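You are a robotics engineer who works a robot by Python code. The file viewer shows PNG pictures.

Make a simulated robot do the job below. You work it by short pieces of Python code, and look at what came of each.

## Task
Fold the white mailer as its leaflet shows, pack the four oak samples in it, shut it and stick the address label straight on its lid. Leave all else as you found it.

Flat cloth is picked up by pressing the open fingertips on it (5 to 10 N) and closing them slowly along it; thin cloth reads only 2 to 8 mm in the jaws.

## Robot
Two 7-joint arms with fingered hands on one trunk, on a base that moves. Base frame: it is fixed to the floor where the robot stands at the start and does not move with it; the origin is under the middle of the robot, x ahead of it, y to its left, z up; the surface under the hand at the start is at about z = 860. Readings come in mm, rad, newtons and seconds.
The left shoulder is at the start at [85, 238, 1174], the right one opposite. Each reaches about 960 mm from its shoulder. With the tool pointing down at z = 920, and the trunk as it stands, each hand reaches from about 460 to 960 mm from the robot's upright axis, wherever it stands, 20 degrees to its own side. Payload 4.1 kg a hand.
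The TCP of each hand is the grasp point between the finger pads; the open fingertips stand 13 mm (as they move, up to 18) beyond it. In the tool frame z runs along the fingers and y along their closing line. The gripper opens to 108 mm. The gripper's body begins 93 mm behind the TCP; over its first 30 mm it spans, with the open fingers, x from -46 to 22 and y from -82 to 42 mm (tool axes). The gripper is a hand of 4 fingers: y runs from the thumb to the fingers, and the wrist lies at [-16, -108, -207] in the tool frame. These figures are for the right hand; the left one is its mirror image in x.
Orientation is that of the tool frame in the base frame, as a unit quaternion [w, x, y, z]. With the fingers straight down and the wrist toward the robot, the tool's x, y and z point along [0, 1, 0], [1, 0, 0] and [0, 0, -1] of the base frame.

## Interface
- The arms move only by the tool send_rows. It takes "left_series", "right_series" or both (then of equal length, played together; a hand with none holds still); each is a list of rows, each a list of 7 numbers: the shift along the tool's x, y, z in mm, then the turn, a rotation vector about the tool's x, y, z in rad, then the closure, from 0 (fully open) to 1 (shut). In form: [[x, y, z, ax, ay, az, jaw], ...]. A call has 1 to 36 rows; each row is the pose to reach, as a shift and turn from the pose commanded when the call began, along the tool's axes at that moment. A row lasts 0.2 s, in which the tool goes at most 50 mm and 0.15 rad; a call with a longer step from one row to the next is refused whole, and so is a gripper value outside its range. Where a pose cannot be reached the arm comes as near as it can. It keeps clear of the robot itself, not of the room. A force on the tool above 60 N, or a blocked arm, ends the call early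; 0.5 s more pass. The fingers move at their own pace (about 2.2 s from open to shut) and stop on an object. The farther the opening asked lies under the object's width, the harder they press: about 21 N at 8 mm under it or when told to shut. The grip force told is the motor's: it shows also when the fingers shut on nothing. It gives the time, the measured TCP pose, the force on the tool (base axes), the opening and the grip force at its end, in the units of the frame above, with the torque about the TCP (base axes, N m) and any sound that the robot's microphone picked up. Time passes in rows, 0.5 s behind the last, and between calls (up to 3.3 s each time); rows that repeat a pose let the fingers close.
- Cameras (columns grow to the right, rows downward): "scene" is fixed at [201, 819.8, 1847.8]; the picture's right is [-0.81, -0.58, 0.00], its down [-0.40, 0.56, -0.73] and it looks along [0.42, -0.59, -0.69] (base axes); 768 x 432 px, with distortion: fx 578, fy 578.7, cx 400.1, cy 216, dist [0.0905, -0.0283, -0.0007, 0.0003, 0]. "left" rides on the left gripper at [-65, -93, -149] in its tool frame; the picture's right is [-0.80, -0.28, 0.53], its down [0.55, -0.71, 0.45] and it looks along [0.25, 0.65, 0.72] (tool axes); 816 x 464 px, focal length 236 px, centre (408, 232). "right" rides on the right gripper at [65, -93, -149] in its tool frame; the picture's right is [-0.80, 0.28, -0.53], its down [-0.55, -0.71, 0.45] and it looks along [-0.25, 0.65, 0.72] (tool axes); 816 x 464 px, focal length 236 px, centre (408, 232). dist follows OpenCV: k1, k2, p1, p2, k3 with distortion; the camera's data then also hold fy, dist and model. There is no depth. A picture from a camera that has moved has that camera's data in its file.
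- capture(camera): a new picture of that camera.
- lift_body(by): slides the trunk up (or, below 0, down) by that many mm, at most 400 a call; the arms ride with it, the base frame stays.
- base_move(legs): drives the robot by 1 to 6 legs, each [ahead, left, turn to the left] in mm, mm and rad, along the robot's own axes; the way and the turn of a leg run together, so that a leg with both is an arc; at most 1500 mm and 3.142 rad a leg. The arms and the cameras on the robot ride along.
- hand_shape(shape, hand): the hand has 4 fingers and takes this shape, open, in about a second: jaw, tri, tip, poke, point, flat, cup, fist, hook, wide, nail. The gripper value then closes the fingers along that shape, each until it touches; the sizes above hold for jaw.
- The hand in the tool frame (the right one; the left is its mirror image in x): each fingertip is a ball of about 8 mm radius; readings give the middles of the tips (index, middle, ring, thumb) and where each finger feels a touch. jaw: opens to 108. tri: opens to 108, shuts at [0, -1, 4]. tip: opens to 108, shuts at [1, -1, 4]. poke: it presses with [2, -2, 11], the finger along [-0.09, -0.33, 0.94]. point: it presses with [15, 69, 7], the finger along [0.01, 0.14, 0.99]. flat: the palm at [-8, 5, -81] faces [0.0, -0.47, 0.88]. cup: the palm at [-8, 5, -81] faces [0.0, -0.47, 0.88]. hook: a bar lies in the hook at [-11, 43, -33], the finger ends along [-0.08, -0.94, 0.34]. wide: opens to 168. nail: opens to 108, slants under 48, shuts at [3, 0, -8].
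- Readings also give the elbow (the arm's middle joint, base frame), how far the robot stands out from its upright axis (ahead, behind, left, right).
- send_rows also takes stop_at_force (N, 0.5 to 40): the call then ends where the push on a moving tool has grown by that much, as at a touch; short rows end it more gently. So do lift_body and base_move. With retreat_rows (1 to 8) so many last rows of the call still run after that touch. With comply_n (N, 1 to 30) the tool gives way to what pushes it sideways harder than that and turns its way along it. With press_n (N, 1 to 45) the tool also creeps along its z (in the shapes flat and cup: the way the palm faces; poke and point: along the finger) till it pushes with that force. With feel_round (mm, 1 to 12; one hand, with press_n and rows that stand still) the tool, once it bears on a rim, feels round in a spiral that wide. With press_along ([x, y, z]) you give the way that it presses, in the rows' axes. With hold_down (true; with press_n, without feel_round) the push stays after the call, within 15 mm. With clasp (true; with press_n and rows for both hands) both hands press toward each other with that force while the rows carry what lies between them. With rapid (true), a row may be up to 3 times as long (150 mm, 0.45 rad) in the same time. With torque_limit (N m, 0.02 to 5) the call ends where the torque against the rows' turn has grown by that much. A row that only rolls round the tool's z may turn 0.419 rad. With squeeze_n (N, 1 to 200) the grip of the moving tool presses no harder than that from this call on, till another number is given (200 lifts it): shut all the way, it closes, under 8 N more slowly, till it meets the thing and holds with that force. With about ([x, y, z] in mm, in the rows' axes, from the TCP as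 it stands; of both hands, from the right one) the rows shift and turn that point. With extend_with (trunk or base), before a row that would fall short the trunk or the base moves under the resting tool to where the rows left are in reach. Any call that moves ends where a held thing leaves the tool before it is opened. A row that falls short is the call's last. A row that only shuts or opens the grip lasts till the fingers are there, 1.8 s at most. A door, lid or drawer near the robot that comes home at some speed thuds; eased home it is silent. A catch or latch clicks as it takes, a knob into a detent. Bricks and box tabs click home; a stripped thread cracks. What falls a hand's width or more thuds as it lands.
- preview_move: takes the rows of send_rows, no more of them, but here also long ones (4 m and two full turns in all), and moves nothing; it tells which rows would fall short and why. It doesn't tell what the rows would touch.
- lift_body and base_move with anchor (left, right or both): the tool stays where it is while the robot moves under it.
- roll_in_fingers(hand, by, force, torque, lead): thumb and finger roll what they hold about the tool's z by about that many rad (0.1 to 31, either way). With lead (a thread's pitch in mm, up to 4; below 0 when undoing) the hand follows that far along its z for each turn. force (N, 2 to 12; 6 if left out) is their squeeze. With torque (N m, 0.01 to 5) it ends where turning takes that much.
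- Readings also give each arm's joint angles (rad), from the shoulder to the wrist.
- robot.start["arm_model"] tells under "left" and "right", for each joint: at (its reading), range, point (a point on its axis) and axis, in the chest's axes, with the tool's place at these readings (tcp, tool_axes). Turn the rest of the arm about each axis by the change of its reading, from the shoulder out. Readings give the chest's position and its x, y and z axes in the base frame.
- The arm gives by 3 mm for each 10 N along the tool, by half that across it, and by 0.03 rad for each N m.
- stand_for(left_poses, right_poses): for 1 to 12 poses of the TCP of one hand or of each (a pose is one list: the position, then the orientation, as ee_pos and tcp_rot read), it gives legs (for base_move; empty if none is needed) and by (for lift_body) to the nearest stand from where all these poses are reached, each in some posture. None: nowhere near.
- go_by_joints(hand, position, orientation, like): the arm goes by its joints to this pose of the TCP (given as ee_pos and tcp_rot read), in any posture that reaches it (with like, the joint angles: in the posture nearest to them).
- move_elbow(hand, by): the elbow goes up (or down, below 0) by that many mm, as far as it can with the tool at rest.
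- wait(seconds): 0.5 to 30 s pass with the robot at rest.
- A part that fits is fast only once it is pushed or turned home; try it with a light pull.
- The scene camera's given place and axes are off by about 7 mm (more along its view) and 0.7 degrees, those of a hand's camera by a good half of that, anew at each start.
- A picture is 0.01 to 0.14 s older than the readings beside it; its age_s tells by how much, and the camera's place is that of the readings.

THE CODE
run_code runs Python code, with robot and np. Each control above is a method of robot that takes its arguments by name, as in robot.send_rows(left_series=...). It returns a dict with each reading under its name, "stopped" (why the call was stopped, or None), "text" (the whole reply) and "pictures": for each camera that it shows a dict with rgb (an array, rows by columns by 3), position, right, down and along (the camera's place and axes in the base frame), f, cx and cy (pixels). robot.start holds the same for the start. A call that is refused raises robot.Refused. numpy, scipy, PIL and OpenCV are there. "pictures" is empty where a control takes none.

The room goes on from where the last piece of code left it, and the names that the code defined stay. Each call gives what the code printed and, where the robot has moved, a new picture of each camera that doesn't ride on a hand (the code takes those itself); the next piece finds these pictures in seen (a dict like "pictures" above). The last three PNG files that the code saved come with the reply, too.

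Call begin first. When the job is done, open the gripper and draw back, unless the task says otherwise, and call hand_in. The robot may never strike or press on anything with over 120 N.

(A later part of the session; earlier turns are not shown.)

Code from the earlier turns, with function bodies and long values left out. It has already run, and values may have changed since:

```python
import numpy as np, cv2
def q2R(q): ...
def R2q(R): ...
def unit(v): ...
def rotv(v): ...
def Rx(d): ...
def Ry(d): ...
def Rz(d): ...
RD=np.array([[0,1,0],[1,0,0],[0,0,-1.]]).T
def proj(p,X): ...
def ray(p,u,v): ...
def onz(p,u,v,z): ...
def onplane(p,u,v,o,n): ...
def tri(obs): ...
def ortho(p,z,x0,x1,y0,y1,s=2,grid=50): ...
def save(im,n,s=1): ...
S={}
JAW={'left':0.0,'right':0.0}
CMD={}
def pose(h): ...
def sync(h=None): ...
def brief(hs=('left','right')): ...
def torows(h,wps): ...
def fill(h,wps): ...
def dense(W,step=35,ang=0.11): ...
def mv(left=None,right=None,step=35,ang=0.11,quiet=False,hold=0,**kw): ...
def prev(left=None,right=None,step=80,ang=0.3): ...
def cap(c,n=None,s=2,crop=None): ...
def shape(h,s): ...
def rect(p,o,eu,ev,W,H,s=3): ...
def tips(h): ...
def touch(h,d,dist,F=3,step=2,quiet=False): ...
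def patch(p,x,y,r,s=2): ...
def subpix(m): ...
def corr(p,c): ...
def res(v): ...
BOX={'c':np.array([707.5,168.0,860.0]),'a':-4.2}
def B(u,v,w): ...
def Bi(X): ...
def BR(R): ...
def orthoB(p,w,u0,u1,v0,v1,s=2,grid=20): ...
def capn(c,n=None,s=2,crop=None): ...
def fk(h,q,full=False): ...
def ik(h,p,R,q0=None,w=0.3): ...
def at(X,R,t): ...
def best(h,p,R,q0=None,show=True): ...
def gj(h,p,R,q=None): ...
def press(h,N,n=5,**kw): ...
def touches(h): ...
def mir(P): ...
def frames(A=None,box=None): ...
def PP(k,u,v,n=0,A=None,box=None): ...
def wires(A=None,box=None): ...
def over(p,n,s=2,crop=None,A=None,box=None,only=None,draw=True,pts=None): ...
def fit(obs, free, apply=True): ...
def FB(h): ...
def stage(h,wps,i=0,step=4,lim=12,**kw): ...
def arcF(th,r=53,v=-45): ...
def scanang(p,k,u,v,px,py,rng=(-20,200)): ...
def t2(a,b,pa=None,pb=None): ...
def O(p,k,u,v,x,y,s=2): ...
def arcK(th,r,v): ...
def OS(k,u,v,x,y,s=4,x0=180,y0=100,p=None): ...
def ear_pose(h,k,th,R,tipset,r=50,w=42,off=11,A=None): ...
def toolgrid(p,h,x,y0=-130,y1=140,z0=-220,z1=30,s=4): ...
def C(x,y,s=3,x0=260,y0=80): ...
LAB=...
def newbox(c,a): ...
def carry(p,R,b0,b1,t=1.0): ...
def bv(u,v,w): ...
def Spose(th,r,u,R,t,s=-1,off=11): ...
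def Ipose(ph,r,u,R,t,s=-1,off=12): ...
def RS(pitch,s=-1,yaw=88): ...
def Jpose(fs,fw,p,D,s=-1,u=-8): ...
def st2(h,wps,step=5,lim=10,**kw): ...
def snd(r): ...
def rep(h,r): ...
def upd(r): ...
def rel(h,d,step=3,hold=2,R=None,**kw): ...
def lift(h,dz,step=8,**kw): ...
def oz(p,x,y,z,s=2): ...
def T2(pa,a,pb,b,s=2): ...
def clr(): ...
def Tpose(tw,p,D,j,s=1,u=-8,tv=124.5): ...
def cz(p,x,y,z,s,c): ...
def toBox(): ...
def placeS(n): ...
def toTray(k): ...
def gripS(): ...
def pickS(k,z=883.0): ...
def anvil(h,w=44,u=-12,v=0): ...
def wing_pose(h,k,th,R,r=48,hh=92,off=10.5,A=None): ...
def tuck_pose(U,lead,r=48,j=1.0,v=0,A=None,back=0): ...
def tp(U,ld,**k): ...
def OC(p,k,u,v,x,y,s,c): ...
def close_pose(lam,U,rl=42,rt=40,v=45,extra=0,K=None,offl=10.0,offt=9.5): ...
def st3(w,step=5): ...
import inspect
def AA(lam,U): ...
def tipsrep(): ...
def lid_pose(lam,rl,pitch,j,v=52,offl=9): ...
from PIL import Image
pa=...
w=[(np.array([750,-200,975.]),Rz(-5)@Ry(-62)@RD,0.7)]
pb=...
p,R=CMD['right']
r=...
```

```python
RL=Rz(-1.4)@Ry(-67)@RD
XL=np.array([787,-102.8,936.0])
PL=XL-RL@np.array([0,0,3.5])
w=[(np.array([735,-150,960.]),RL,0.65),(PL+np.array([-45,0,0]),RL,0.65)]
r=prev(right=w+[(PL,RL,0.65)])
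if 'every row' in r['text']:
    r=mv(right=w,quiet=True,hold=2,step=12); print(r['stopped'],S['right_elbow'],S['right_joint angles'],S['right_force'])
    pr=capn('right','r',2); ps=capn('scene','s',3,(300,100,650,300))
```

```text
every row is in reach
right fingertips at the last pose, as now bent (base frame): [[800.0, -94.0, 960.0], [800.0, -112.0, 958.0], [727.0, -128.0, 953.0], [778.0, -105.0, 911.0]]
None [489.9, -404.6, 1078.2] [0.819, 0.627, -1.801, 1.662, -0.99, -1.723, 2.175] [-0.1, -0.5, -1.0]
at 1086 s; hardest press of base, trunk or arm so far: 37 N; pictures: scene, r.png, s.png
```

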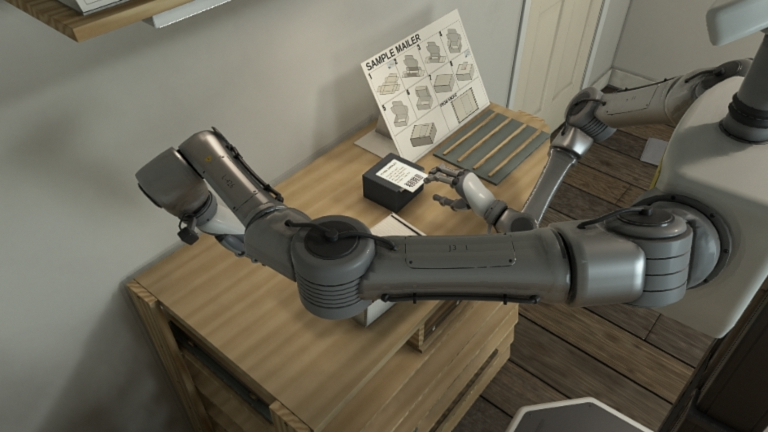

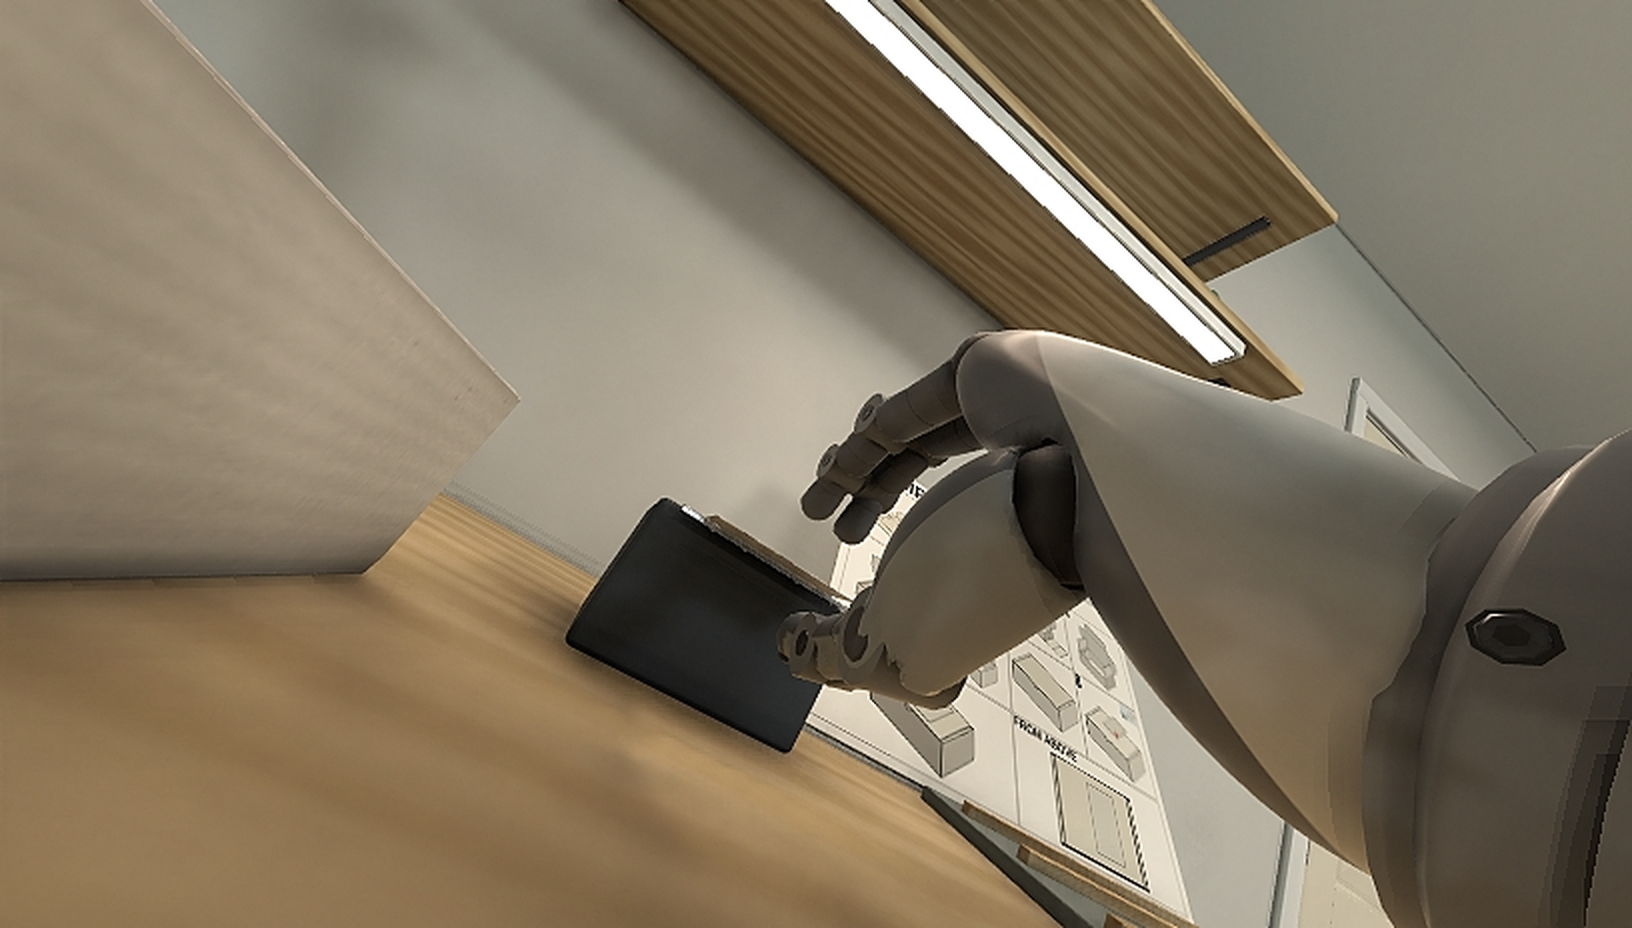

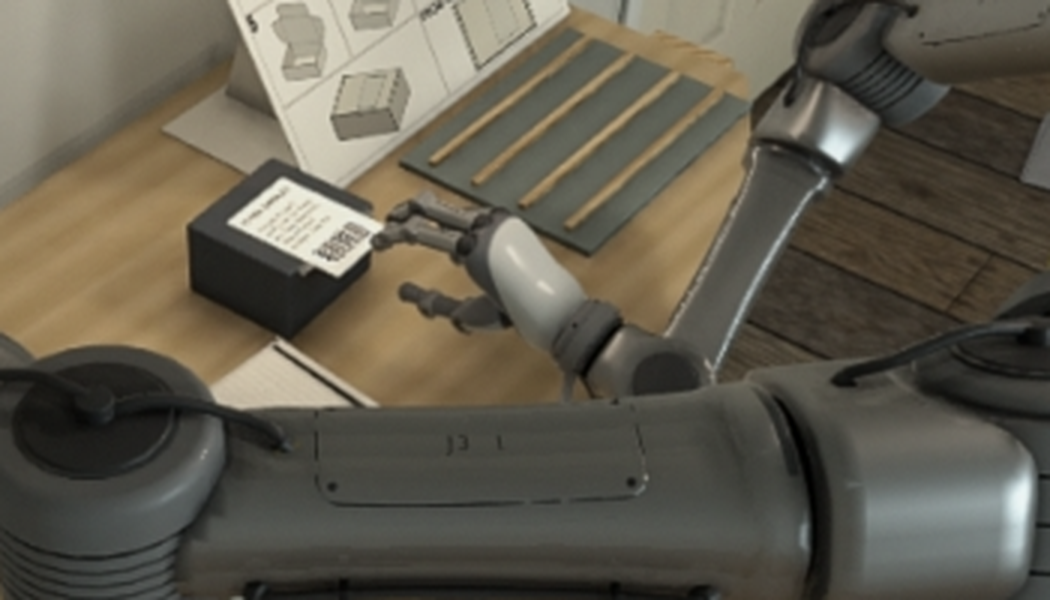

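```python
r=mv(right=[(PL,RL,0.65)],quiet=True,hold=2,step=5,stop_at_force=4); print(r['stopped'],S['right_force'],S['right_ee_pos'],touches('right'))
if not r['stopped']:
    r=mv(right=[(PL,RL,0.88)],quiet=True,hold=3); print(r['stopped'],S['right_force'],np.round(tips('right'),1),touches('right'))
pr=capn('right','r',4,(280,170,580,400)); ps=capn('scene','s',4,(340,130,560,260))
```

```text
stopped in row 5 (right hand): the arm was blocked (forearm on something outside); the commanded pose is now the measured one [0.0, 0.0, -0.2] [740.0, -99.1, 932.9] None
at 1087 s; hardest press of base, trunk or arm so far: 62 N; pictures: scene, r.png, s.png
```

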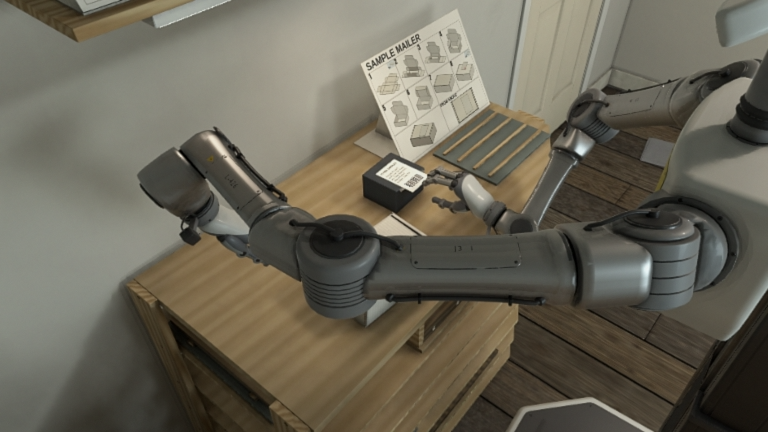

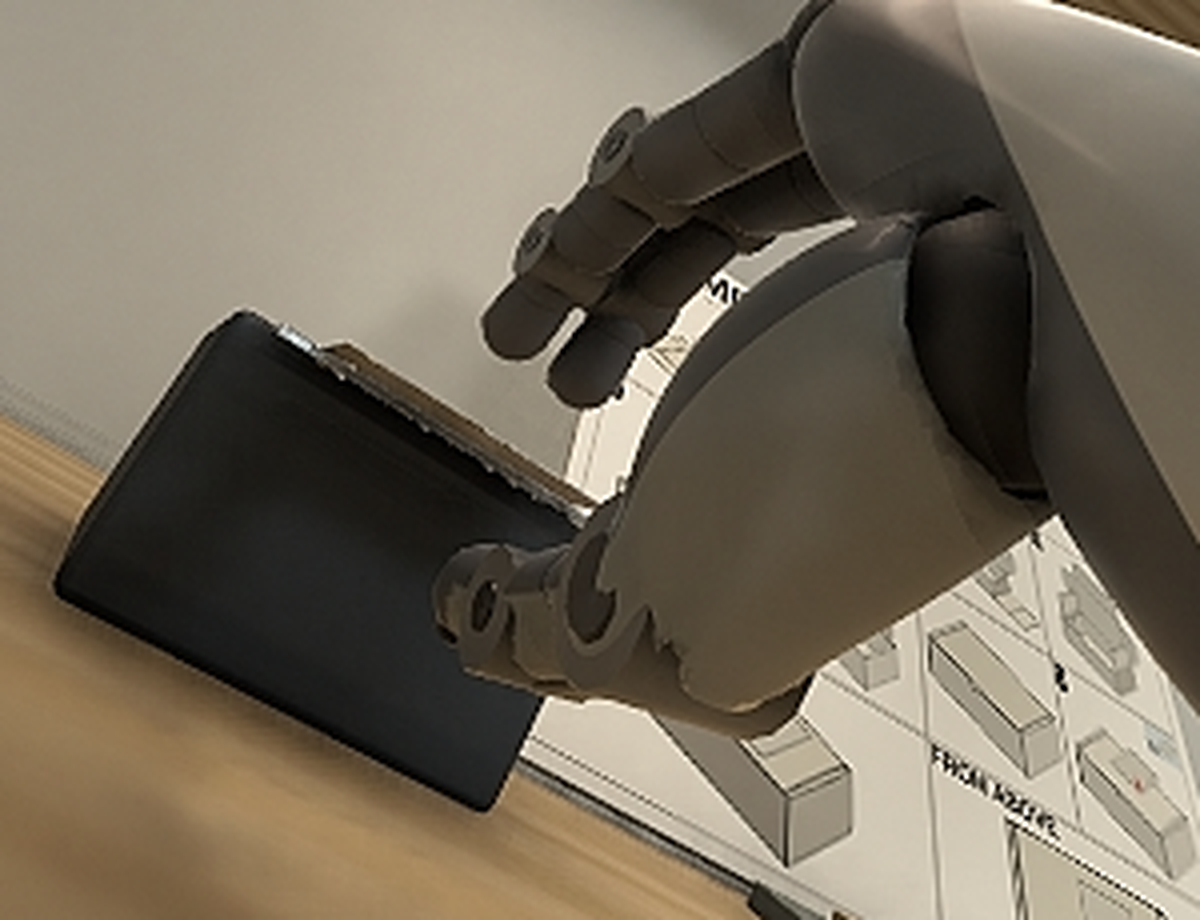

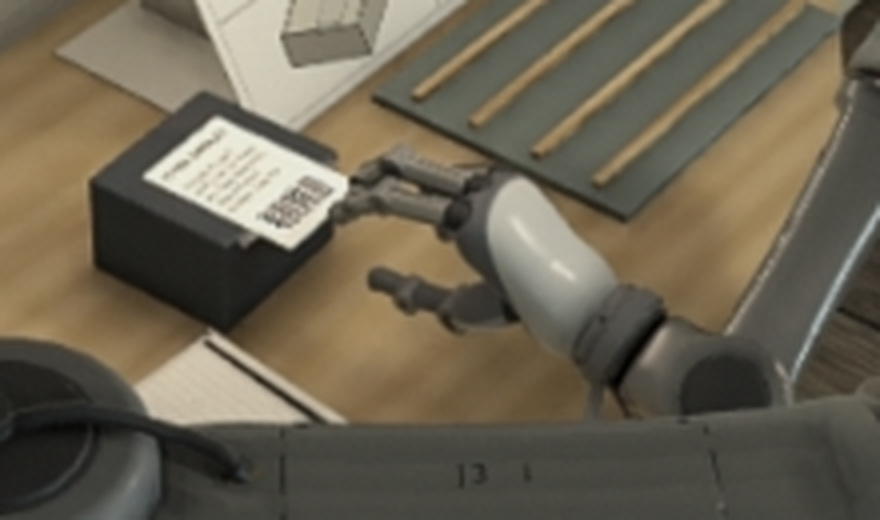

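```python
print(S['text'])
sync('right') if sync.__code__.co_argcount>=1 else sync()
r=rel('right',(-20,0,25),step=6); print(r['stopped'],S['right_ee_pos'],S['robot x, y, heading'],S['chest position'])
am=robot.start['arm_model']['right']
print(am)
```

```text
clock: 1087.1
left_ee_pos: [842.9, 419.1, 1041.3]
left_tcp_rot: [-0.135, 0.968, -0.207, 0.033]
left_force: [0.5, 0.5, 0.3]
left_moment: [-0.01, -0.02, 0.0]
left_width: 103.6
left_grip_force: 0.1
left_shape: flat
left_fingertips: [[-13.2, 103.4, -26.3], [11.2, 115.8, -22.3], [34.5, 105.3, -25.2], [-14.7, 53.7, -31.2]]
left_joint angles: [1.299, 0.981, -1.196, 1.019, 1.939, -1.583, -1.7]
left_elbow: [539.5, 462.2, 1300.2]
right_ee_pos: [740.0, -99.1, 932.9]
right_tcp_rot: [0.392, 0.596, 0.588, 0.382]
right_force: [0.0, 0.0, -0.2]
right_moment: [0.05, 0.02, 0.02]
right_width: 36.1
right_grip_force: 0.0
right_shape: tri
right_fingertips: [[8.6, 27.0, 3.7], [-8.6, 26.4, 3.3], [-26.8, -8.2, -59.8], [-1.6, -26.9, 3.1]]
right_joint angles: [0.815, 0.616, -1.794, 1.635, -0.984, -1.688, 2.19]
right_elbow: [490.5, -405.8, 1077.9]
right joints allow a turn about the tool's z of: [2.094, -5.236]
the right forearm leant on something, up to 64 N
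trunk travel left (down, up): [-800.0, 140.0]
robot x, y, heading: [133.7, -2.4, -0.006]
stands out: [788.0, 289.0, 532.0, 481.0]
chest position: [135.4, 0.1, 1292.8]
chest axes: [[1.0, -0.004, 0.002], [0.004, 1.0, -0.0007], [-0.002, 0.0007, 1.0]]
hardest press of base, trunk or arm so far: 62 N
stops so far: 2
stopped in row 5 (right hand): the arm was blocked (forearm on something outside); the commanded pose is now the measured one
None [722.4, -97.8, 955.4] [133.5, -2.3, -0.006] [142.5, 1.5, 1293.4]
{'at': [1.3268, 1.08978, -0.76568, 2.09876, -1.93976, 1.70274, -1.95808], 'range': [[-1.15192, 2.96706], [-0.40143, 2.56563], [-2.56563, 2.56563], [0.03491, 2.51327], [-2.86234, 2.86234], [-2.00713, 2.00713], [-3.00197, 3.00197]], 'point': [[65.7, -166.3, 0.5], [86.7, -235.0, 16.3], [165.2, -318.7, 21.9], [368.7, -493.9, 48.3], [420.6, -406.7, 91.3], [421.5, -176.0, 129.2], [454.9, -176.0, 85.5]], 'axis': [[-0.0011, -0.9555, 0.295], [-0.2381, -0.2863, -0.9281], [0.683, -0.7287, 0.0496], [-0.3328, -0.2501, 0.9092], [0.2175, 0.9178, 0.3321], [-0.7358, 0.3777, -0.562], [0.6071, 0.0002, -0.7947]], 'slides': [False, False, False, False, False, False, False], 'tcp': [531.1, -159.8, -77.1], 'tool_axes': [[-0.0001, 1.0, 0.0002], [1.0, 0.0001, 0.0066], [0.0066, 0.0002, -1.0]]}
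at 1089 s; hardest press of base, trunk or arm so far: 62 N; pictures: scene
```

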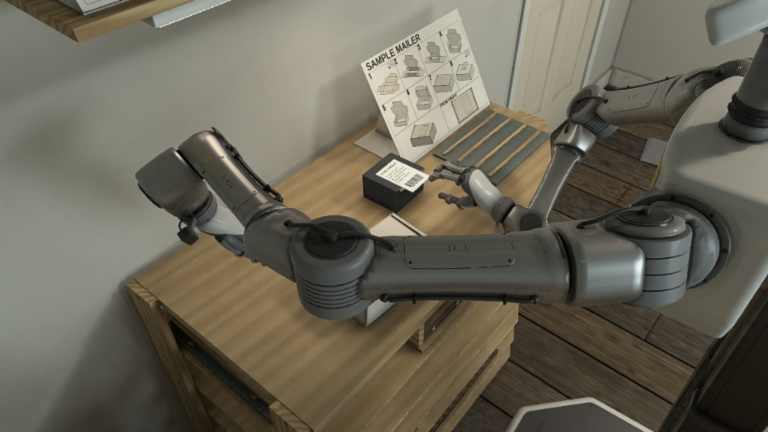

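```python
from scipy.spatial.transform import Rotation as Rot
def FK(h,q,chest=None,axes=None):
    am=robot.start['arm_model'][h]
    P=np.array(am['point'],float); A=np.array(am['axis'],float); t=np.array(am['tcp'],float); TA=np.array(am['tool_axes'],float)
    for i in range(7):
        Rm=Rot.from_rotvec(A[i]/np.linalg.norm(A[i])*(q[i]-am['at'][i])).as_matrix()
        for k in range(i+1,7):
            P[k]=P[i]+Rm@(P[k]-P[i]); A[k]=Rm@A[k]
        t=P[i]+Rm@(t-P[i]); TA=TA@Rm.T
    c=np.array(S['chest position'] if chest is None else chest); C=np.array(S['chest axes'] if axes is None else axes).T
    return P@C.T+c, A@C.T, C@t+c, C@TA.T
P,A,t,TA=FK('right',[0.815,0.616,-1.794,1.635,-0.984,-1.688,2.19],chest=[135.4,0.1,1292.8])
print(np.round(P),np.round(A,2),np.round(t))
ps=capn('scene','s',2)
P,A,t,TA=FK('right',S['right_joint angles'])
Pl,Al,tl,_=FK('left',S['left_joint angles'])
pts=[P[5]+A[5]*d for d in (0,50,100)]+[P[3],P[4],P[6]]+[Pl[5]+Al[5]*d for d in (0,50,100)]
over(ps,'so',s=3,crop=(100,60,660,340),draw=False,pts=pts)
print(np.round([proj(ps,p) for p in pts]).reshape(-1,2))
```

```text
[[ 200. -166. 1293.]
 [ 216. -238. 1300.]
 [ 295. -295. 1239.]
 [ 482. -402. 1076.]
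 [ 507. -331.  996.]
 [ 501. -112.  915.]
 [ 555. -112.  927.]] [[-0.   -0.96  0.3 ]
 [-0.69 -0.21 -0.69]
 [ 0.69 -0.49 -0.53]
 [ 0.72  0.39  0.57]
 [ 0.03  0.81 -0.59]
 [-0.18  0.59  0.79]
 [ 0.97 -0.01  0.23]] [735. -98. 930.]
[[530. 227.]
 [532. 222.]
 [534. 216.]
 [596. 111.]
 [568. 151.]
 [509. 213.]
 [170. 181.]
 [197. 160.]
 [223. 140.]]
at 1089 s; hardest press of base, trunk or arm so far: 62 N; pictures: s.png, so.png
```

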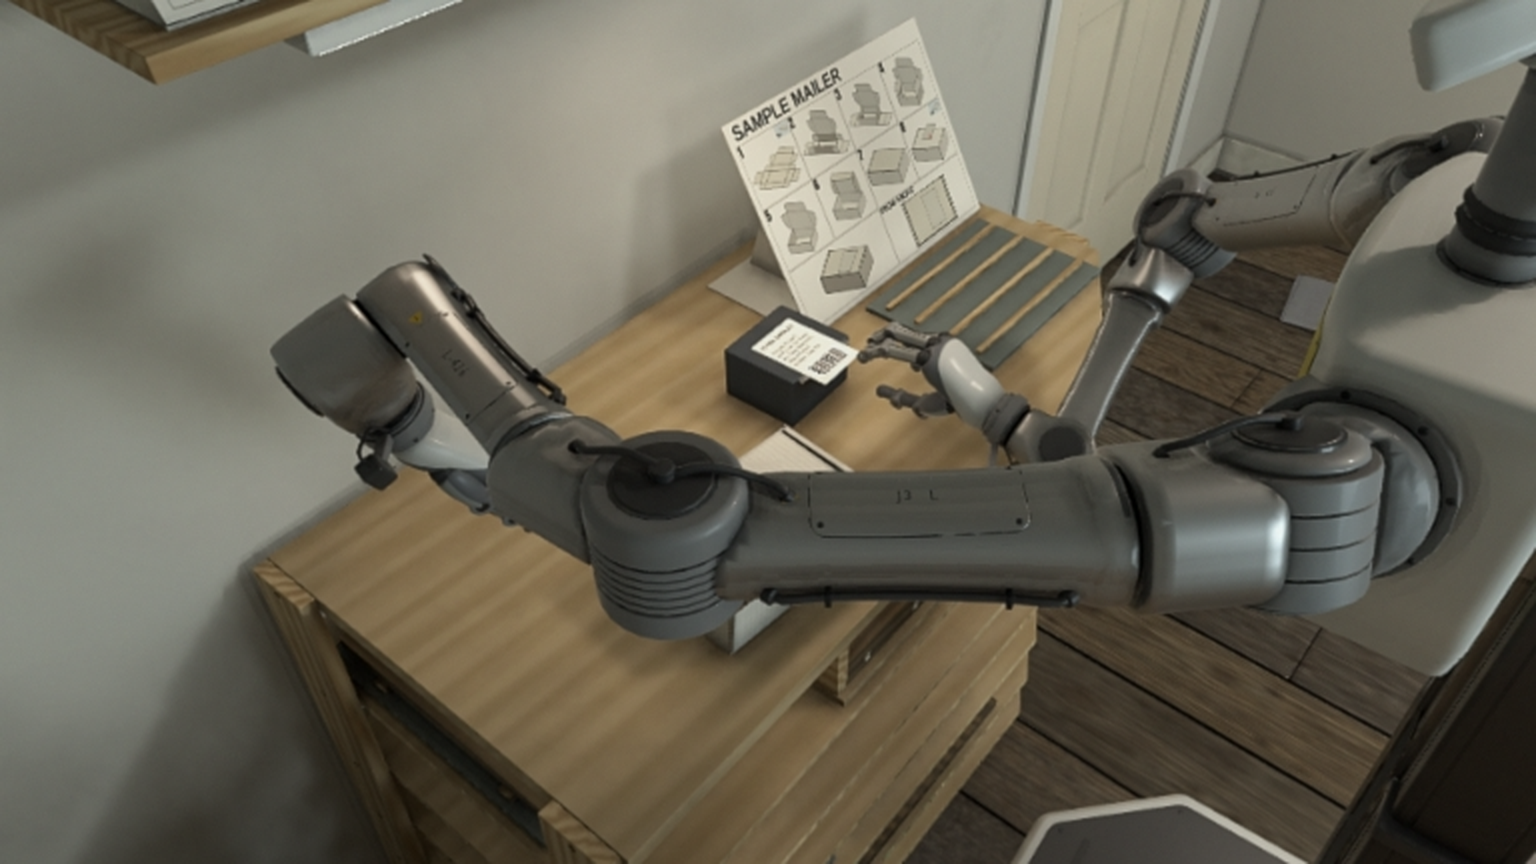

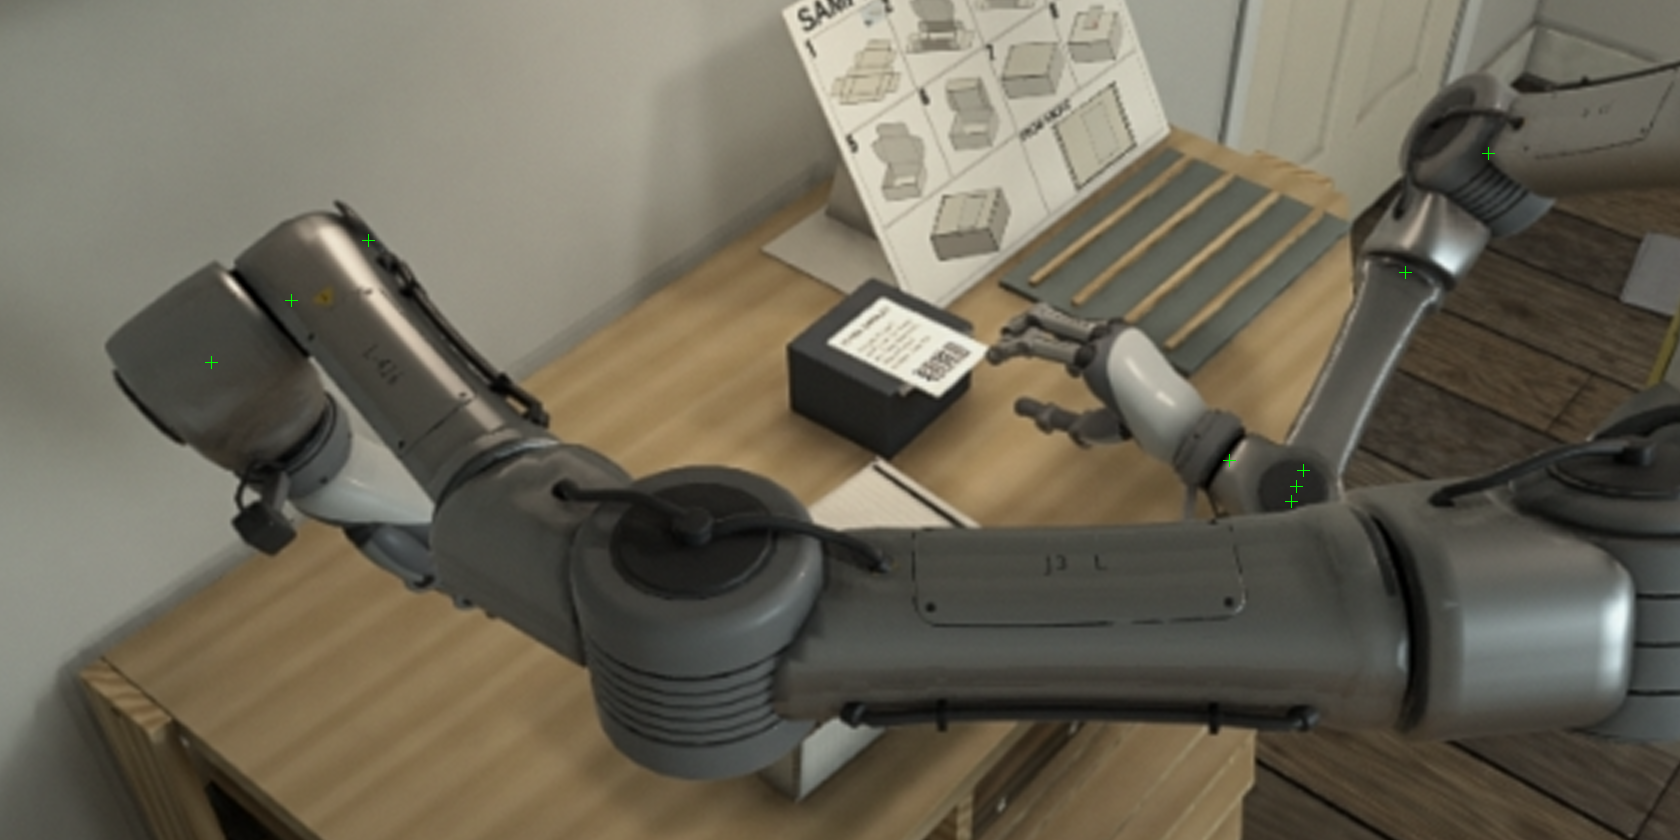

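```python
from scipy.optimize import least_squares
def IK(h,p,R,q0,fix=None,chest=None):
    rg=np.array(robot.start['arm_model'][h]['range'])
    def f(q):
        P,A,t,TA=FK(h,q,chest)
        e=[(t-p)/100,Rot.from_matrix(TA@R.T).as_rotvec(),1e-3*(q-q0)]
        if fix is not None: e.append([q[fix[0]]-fix[1]])
        return np.concatenate(e)
    s=least_squares(f,np.clip(q0,rg[:,0]+.011,rg[:,1]-.011),bounds=(rg[:,0]+.01,rg[:,1]-.01))
    return s.x,np.linalg.norm(s.fun[:6])
def wristpts(h,q,chest=None):
    P,A,t,TA=FK(h,q,chest); a=A[5]*(-1 if h=='right' else 1)
    e1=np.cross(a,[0.3,0.2,1]); e1/=np.linalg.norm(e1); e2=np.cross(a,e1)
    return np.array([P[5]+a*d+40*(np.cos(t)*e1+np.sin(t)*e2) for d in np.linspace(-52,98,7) for t in np.linspace(0,6.28,24)]),P,A
def tclear(pts):
    dx=(563+pts[:,1]*0.073)-pts[:,0]; dz=pts[:,2]-860
    return float(np.min(np.where((dx>0)&(dz>0),np.hypot(dx,dz),np.maximum(dx,dz))))
for pitch in (60,64):
  RL=Rz(-1.4)@Ry(-pitch)@RD; PL=XL-RL@np.array([0,0,3.5])
  for flip in (0,1):
    q=np.array(S['right_joint angles'])
    if flip: q[4]+=np.pi; q[5]*=-1; q[6]-=np.pi
    for q2 in (1.0,0.8,0.6,0.4,0.2,0.0,-0.2):
        q,e=IK('right',PL,RL,q,fix=(1,q2)); W,P,A=wristpts('right',q)
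        print(pitch,flip,np.round(q,2),round(e,3),'elb',np.round(P[3]),'A6',np.round(A[5],2),'clear',round(tclear(W)))
```

```text
60 0 [ 0.85  0.75 -1.69  1.71 -0.89 -1.37  2.19] 0.156 elb [ 489. -440. 1112.] A6 [-0.1   0.57  0.81] clear 3
60 0 [ 0.84  0.69 -1.69  1.68 -0.88 -1.47  2.17] 0.068 elb [ 492. -423. 1099.] A6 [-0.09  0.56  0.82] clear -7
60 0 [ 1.11  0.6  -2.08  1.68 -0.62 -1.76  2.39] 0.0 elb [ 554. -373. 1158.] A6 [-0.07  0.73  0.68] clear -8
60 0 [ 1.42  0.4  -2.53  1.75 -0.2  -1.94  2.79] 0.0 elb [ 603. -279. 1236.] A6 [-0.02  0.94  0.34] clear 17
60 0 [ 1.44  0.33 -2.56  1.75 -0.05 -2.    2.84] 0.078 elb [ 605. -252. 1237.] A6 [0.05 0.96 0.29] clear 17
60 0 [ 1.48  0.28 -2.56  1.77  0.1  -2.    2.88] 0.167 elb [ 607. -228. 1246.] A6 [0.14 0.96 0.25] clear 29
60 0 [ 1.53  0.2  -2.56  1.78  0.32 -2.    2.94] 0.283 elb [ 607. -195. 1258.] A6 [0.25 0.95 0.19] clear 43
60 1 [ 0.84  0.77 -1.44  2.01  2.38  1.39 -1.33] 0.146 elb [ 490. -445. 1118.] A6 [ 0.09 -0.23 -0.97] clear 43
60 1 [ 0.83  0.71 -1.44  1.98  2.35  1.49 -1.35] 0.057 elb [ 493. -428. 1105.] A6 [ 0.1  -0.22 -0.97] clear 35
60 1 [ 1.16  0.6  -1.84  1.92  2.56  1.8  -1.08] 0.0 elb [ 566. -364. 1179.] A6 [ 0.1  -0.47 -0.88] clear 23
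60 1 [ 1.4   0.41 -2.17  1.85  2.85  1.95 -0.74] 0.012 elb [ 604. -275. 1239.] A6 [ 0.07 -0.74 -0.67] clear 20
60 1 [ 1.43  0.34 -2.28  1.8   2.85  2.   -0.65] 0.095 elb [ 606. -250. 1240.] A6 [ 0.14 -0.8  -0.59] clear 6
60 1 [ 1.47  0.29 -2.4   1.78  2.85  2.   -0.55] 0.181 elb [ 607. -229. 1246.] A6 [ 0.21 -0.85 -0.49] clear 1
60 1 [ 1.51  0.23 -2.53  1.77  2.85  2.   -0.44] 0.277 elb [ 607. -206. 1252.] A6 [ 0.29 -0.88 -0.37] clear 2
64 0 [ 0.82  0.74 -1.68  1.67 -0.97 -1.38  2.22] 0.165 elb [ 485. -438. 1104.] A6 [-0.16  0.59  0.79] clear -10
64 0 [ 0.82  0.68 -1.68  1.63 -0.96 -1.47  2.19] 0.077 elb [ 487. -421. 1090.] A6 [-0.15  0.58  0.8 ] clear -18
64 0 [ 1.02  0.6  -1.99  1.62 -0.74 -1.74  2.34] 0.0 elb [ 538. -380. 1132.] A6 [-0.12  0.7   0.7 ] clear -21
64 0 [ 1.36  0.4  -2.5   1.69 -0.26 -1.99  2.76] 0.0 elb [ 598. -284. 1217.] A6 [-0.05  0.93  0.37] clear -2
64 0 [ 1.42  0.34 -2.56  1.72 -0.12 -2.    2.83] 0.065 elb [ 603. -259. 1230.] A6 [0.01 0.95 0.3 ] clear 8
64 0 [ 1.46  0.29 -2.56  1.74  0.04 -2.    2.86] 0.161 elb [ 606. -236. 1239.] A6 [0.1  0.96 0.27] clear 20
64 0 [ 1.52  0.21 -2.56  1.77  0.29 -2.    2.93] 0.291 elb [ 607. -199. 1254.] A6 [0.23 0.95 0.2 ] clear 38
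64 1 [ 0.81  0.75 -1.45  1.99  2.29  1.4  -1.31] 0.154 elb [ 485. -443. 1109.] A6 [ 0.15 -0.25 -0.96] clear 28
64 1 [ 0.8   0.7  -1.45  1.96  2.25  1.49 -1.33] 0.065 elb [ 487. -426. 1096.] A6 [ 0.17 -0.24 -0.96] clear 18
64 1 [ 0.51  0.6  -1.11  1.94  2.08  1.27 -1.52] 0.0 elb [ 412. -416. 1016.] A6 [ 0.19 -0.06 -0.98] clear 18
64 1 [ 0.22  0.4  -0.72  1.94  1.96  0.88 -1.71] 0.0 elb [ 317. -365.  947.] A6 [ 0.19  0.13 -0.97] clear 14
64 1 [ 0.07  0.2  -0.49  1.93  1.92  0.59 -1.86] 0.0 elb [ 262. -300.  918.] A6 [ 0.19  0.28 -0.94] clear 10
64 1 [-0.02  0.   -0.29  1.92  1.97  0.32 -2.06] 0.0 elb [ 228. -230.  910.] A6 [ 0.18  0.46 -0.87] clear 7
64 1 [-0.07 -0.19 -0.03  1.82  2.65 -0.01 -2.85] 0.014 elb [ 214. -165.  917.] A6 [ 0.09  0.95 -0.28] clear 17
at 1089 s; hardest press of base, trunk or arm so far: 62 N; pictures: none, as the robot has not moved
```

```python
def RT(yaw,tilt): return Rz(yaw)@Ry(-90+tilt)@RD@Rz(180)
RL=RT(-1.4,3); PL=XL-RL@np.array([0,0,3.5])
Rp=RT(BOX['a'],20); Pp=B(-42,-19.3,108)
print(np.round(RL,2))
rng=np.random.default_rng(0)
for name,(p,R) in {'pick':(PL,RL),'place':(Pp,Rp),'air':(np.array([700,-150,1080.]),RT(0,15))}.items():
    for q0 in ([1.2,0.6,-1.7,1.8,-0.9,-1.2,-0.9],[1.2,0.6,-1.7,1.8,2.2,1.2,2.2],[1.2,0.6,-1.2,1.8,-2.0,1.2,0.5]):
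        for q2 in (0.7,0.4):
            q,e=IK('right',p,R,np.array(q0),fix=(1,q2)); W,P,A=wristpts('right',q)
            print(name,np.round(q,2),round(e,3),'elb',np.round(P[3]),'clear',round(tclear(W)))
```

```text
[[-0.02 -0.05  1.  ]
 [-1.    0.   -0.02]
 [ 0.   -1.   -0.05]]
pick [ 1.08  0.69 -1.76  1.96  0.08 -1.37 -1.15] 0.008 elb [ 546. -400. 1169.] clear 99
pick [ 0.44  0.4  -0.97  1.88 -0.21 -1.4  -1.96] 0.0 elb [ 397. -351.  976.] clear 98
pick [ 0.57  0.55 -0.96  1.93  2.85  1.33  1.26] 0.271 elb [ 437. -397. 1023.] clear 70
pick [ 0.38  0.33 -0.63  1.93  2.85  1.37  0.86] 0.165 elb [ 380. -335.  962.] clear 99
pick [ 1.09  0.68 -1.41  1.89 -2.85  1.35  1.65] 0.011 elb [ 554. -395. 1182.] clear 131
pick [ 1.7   0.4  -2.19  1.82 -2.63  1.13  2.42] 0.0 elb [ 611. -236. 1351.] clear 134
place [ 1.44  0.27 -1.71  1.99  0.76 -1.36 -0.87] 0.28 elb [ 607. -211. 1247.] clear 235
place [ 1.44  0.18 -1.7   1.92  0.8  -1.49 -0.85] 0.143 elb [ 602. -178. 1240.] clear 235
place [ 0.64  0.06 -1.05  1.9   2.85  1.68  1.23] 0.454 elb [ 449. -210.  991.] clear 183
place [ 0.61 -0.05 -0.95  1.83  2.85  1.8   1.13] 0.297 elb [ 436. -173.  987.] clear 200
place [ 1.42  0.26 -1.45  1.7  -2.27  1.35  1.88] 0.291 elb [ 606. -205. 1245.] clear 246
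place [ 1.42  0.17 -1.45  1.62 -2.29  1.48  1.91] 0.154 elb [ 601. -172. 1238.] clear 242
air [ 0.72  0.7  -0.96  2.47  0.41 -1.92 -1.75] 0.0 elb [ 475. -435. 1088.] clear 297
air [ 0.49  0.41 -0.71  2.43  0.13 -2.   -2.18] 0.053 elb [ 417. -357.  990.] clear 296
air [ 2.11  0.77 -2.56  2.45  2.85  0.89  2.99] 0.536 elb [ 539. -334. 1521.] clear 273
air [ 2.04  0.67 -2.56  2.47  2.85  1.15  2.99] 0.567 elb [ 562. -305. 1496.] clear 249
air [ 0.75  0.7  -0.58  2.28 -2.55  1.89  1.06] 0.0 elb [ 486. -438. 1105.] clear 320
air [ 0.51  0.41 -0.26  2.33 -2.81  2.    0.63] 0.044 elb [ 428. -366. 1002.] clear 320
at 1089 s; hardest press of base, trunk or arm so far: 62 N; pictures: none, as the robot has not moved
```

```python
w=[(np.array([715,-130,1050.]),Rz(-1.4)@Ry(-50)@RD,0.65)]
r=prev(right=w)
if 'every row' in r['text']:
    r=mv(right=w,quiet=True,hold=1,step=20); print(r['stopped'],S['right_elbow'],S['right_joint angles'])
    Pa=np.array([725,-103,1010.])
    q,e=IK('right',Pa,RL,np.array([1.1,0.65,-1.5,2.1,0.1,-1.6,-1.3])); print(np.round(q,2),e, np.round(FK('right',q)[0][[3,5]]))
    q0=np.array(S['right_joint angles'])
    for s in np.linspace(0,1,7):
        qq=q0+(q-q0)*s; W,P,A=wristpts('right',qq); print(np.round(FK('right',qq)[2]),np.round(P[5]),round(tclear(W)))
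```

```text
every row is in reach
right fingertips at the last pose, as now bent (base frame): [[736.0, -121.0, 1067.0], [735.0, -139.0, 1067.0], [664.0, -156.0, 1082.0], [700.0, -132.0, 1027.0]]
None [492.9, -473.7, 1159.7] [0.935, 0.876, -1.669, 2.239, -0.637, -1.691, 1.885]
[ 1.    0.73 -1.58  2.26  0.1  -1.65 -1.29] 9.218300651573152e-08 [[ 528. -420. 1151.]
 [ 524.  -82. 1129.]]
[ 712. -131. 1052.] [ 483. -143. 1102.] 146
[ 712. -144. 1031.] [ 492. -133. 1108.] 151
[ 712. -154. 1021.] [ 500. -122. 1113.] 155
[ 714. -158. 1019.] [ 507. -112. 1118.] 161
[ 718. -150. 1020.] [ 513. -102. 1122.] 167
[ 724. -131. 1018.] [ 519.  -92. 1126.] 174
[ 725. -103. 1010.] [ 524.  -82. 1129.] 181
at 1091 s; hardest press of base, trunk or arm so far: 62 N; pictures: scene
```

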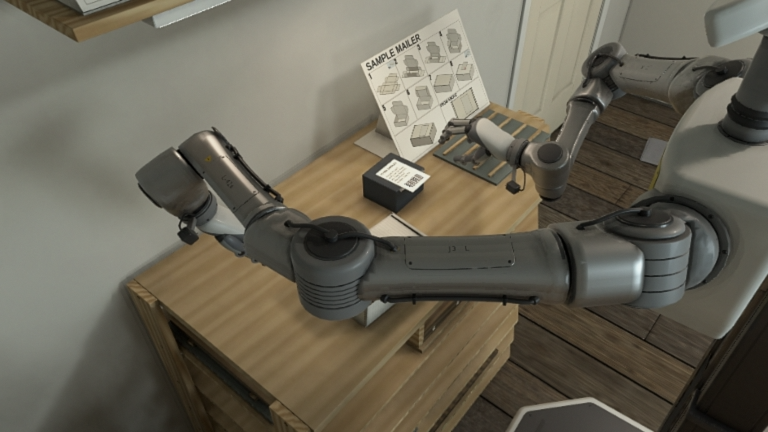

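```python
def quat(R):
    x,y,z,w_=Rot.from_matrix(R).as_quat(); return [float(w_),float(x),float(y),float(z)]
r=robot.go_by_joints(hand='right',position=[float(v) for v in Pa],orientation=quat(RL),like=[float(v) for v in q]); upd(r)
sync('right') if sync.__code__.co_argcount>=1 else sync()
print(r['stopped'],S['right_ee_pos'],S['right_joint angles'],S['right_elbow'],JAW)
pr=capn('right','r',2)
```

```text
None [724.3, -102.8, 1010.9] [0.986, 0.723, -1.573, 2.262, 0.091, -1.665, -1.297] [525.1, -420.5, 1149.7] {'left': 0.0, 'right': 0.65}
at 1094 s; hardest press of base, trunk or arm so far: 62 N; pictures: scene, r.png
```

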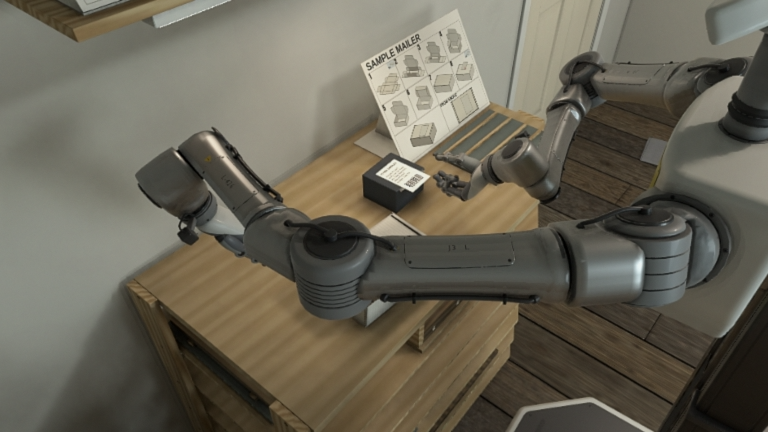

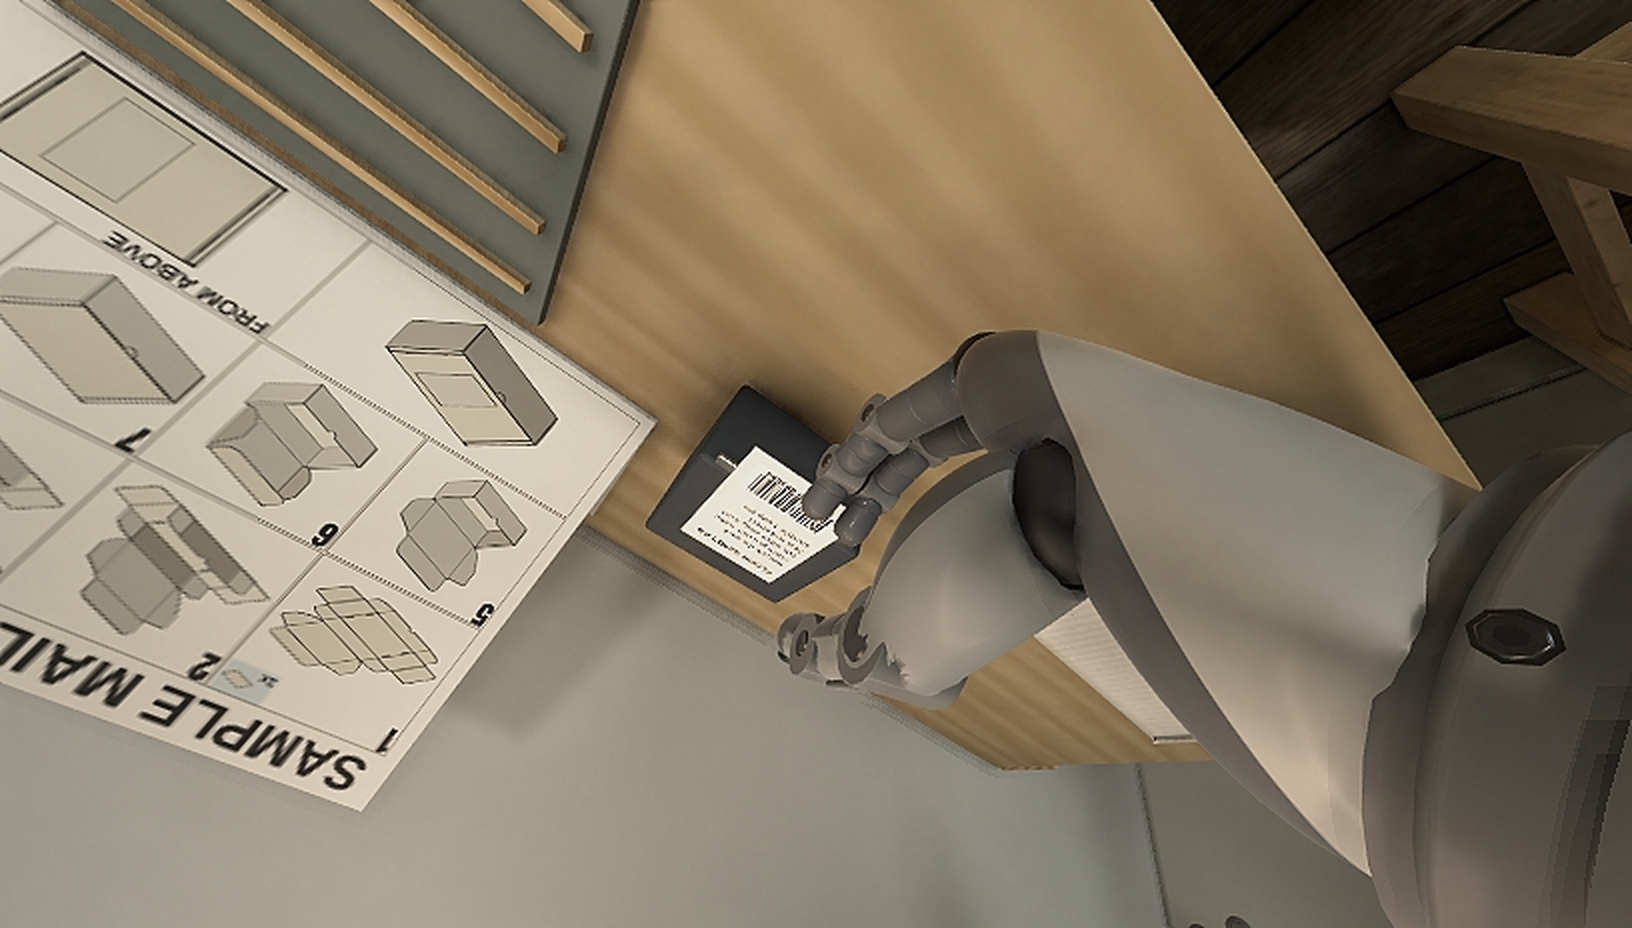

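```python
for n,a in [('FR',(754,446)),('BR',(681,529)),('BL',(767,584))]:
    print(n,np.round(oz(pr,*a,936),1))
r=mv(right=[(PL+np.array([-42,0,25]),RL,0.68)],quiet=True,hold=1,step=15); print(r['stopped'])
r=mv(right=[(PL+np.array([-42,0,0]),RL,0.68)],quiet=True,hold=2,step=5,stop_at_force=5); print(r['stopped'],S['right_ee_pos'],S['right_force'],S['right_elbow'])
W,P,A=wristpts('right',S['right_joint angles']); print('clear',tclear(W))
pr=capn('right','r',2)
```

```text
FR [ 771. -139.  936.]
BR [ 885. -141.  936.]
BL [892. -65. 936.]
None
None [740.8, -102.1, 936.2] [0.2, -0.7, -0.6] [511.8, -415.9, 1118.9]
clear 111.23794657744997
at 1097 s; hardest press of base, trunk or arm so far: 62 N; pictures: scene, r.png
```

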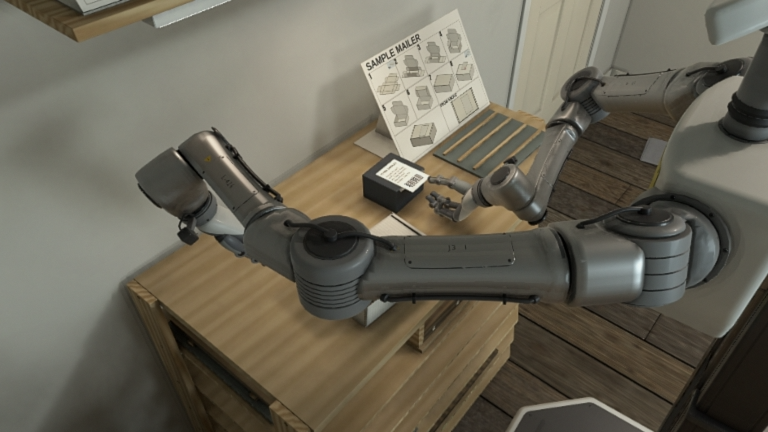

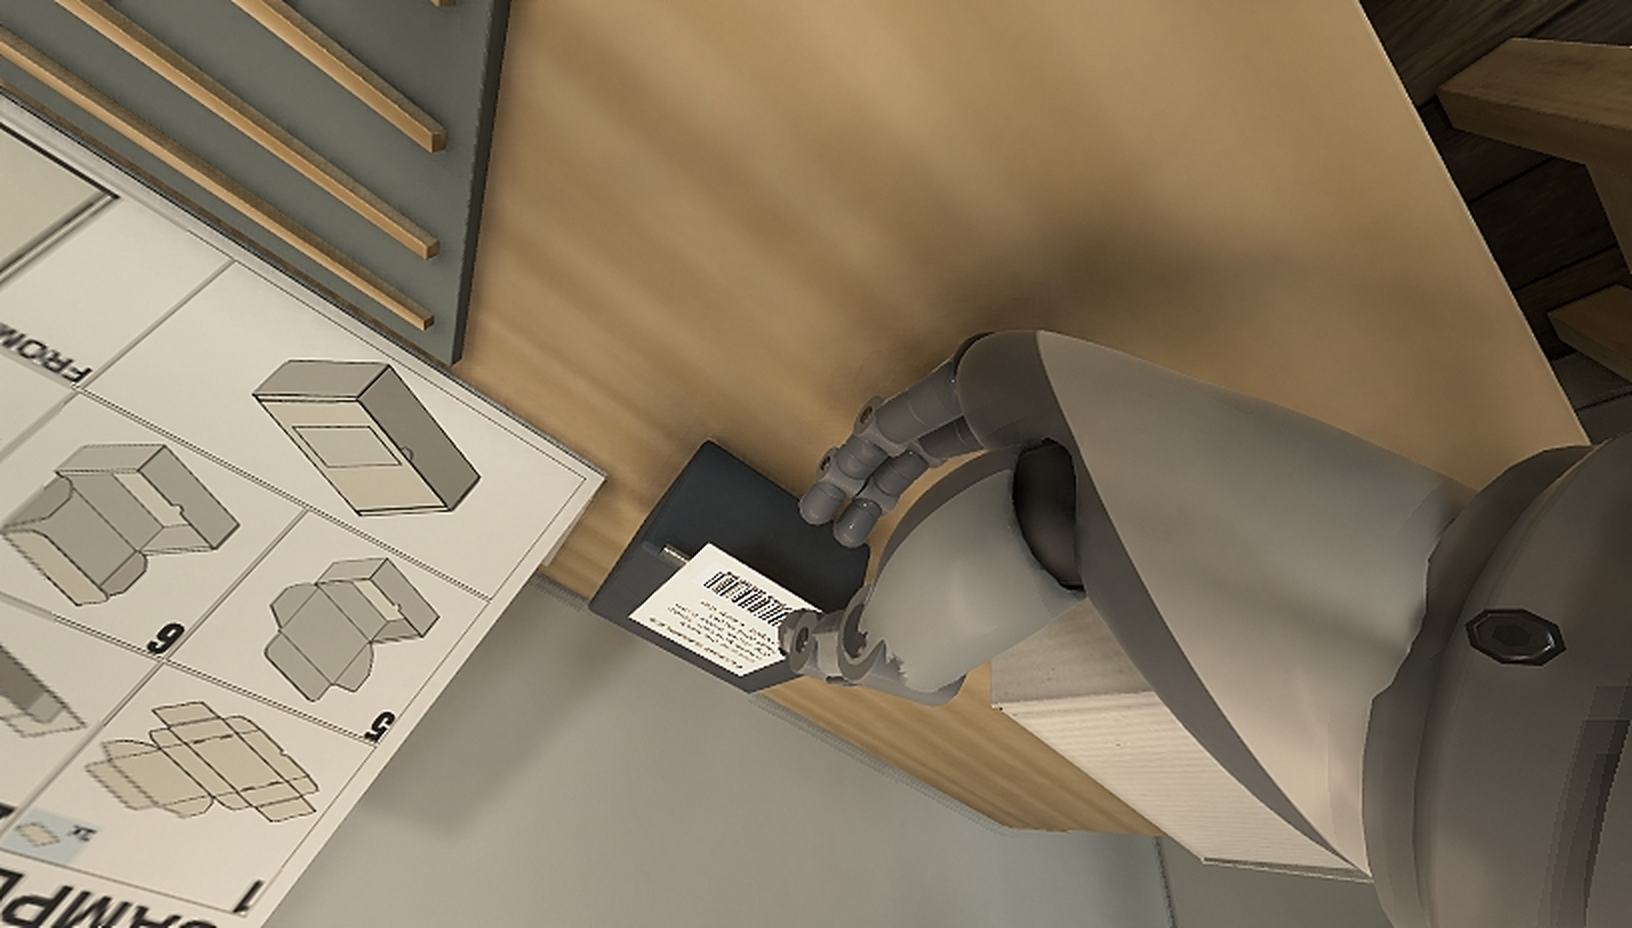

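```python
XL=np.array([785,-102.6,936.0]); PL=XL-RL@np.array([0,0,3.8])
r=mv(right=[(PL,RL,0.68)],quiet=True,hold=2,step=5,stop_at_force=4); print(r['stopped'],S['right_force'],S['right_ee_pos'],touches('right'))
if not r['stopped']:
    r=mv(right=[(PL,RL,0.9)],quiet=True,hold=3); print(r['stopped'],S['right_force'],np.round(tips('right'),1),S['right_touch'] if 'right_touch' in S else None)
pr=capn('right','r',4,(260,190,520,390))
```

```text
None [-0.1, 0.8, 0.2] [781.9, -103.4, 935.6] None
None [-1.0, 0.1, 0.2] [[ 784.9 -111.4  924.6]
 [ 783.9  -92.3  926.1]
 [ 722.   -73.9  948.8]
 [ 783.5 -103.3  947.4]] [None, [-12.5, 44.5, 13.1], None, None]
at 1101 s; hardest press of base, trunk or arm so far: 62 N; pictures: scene, r.png
```

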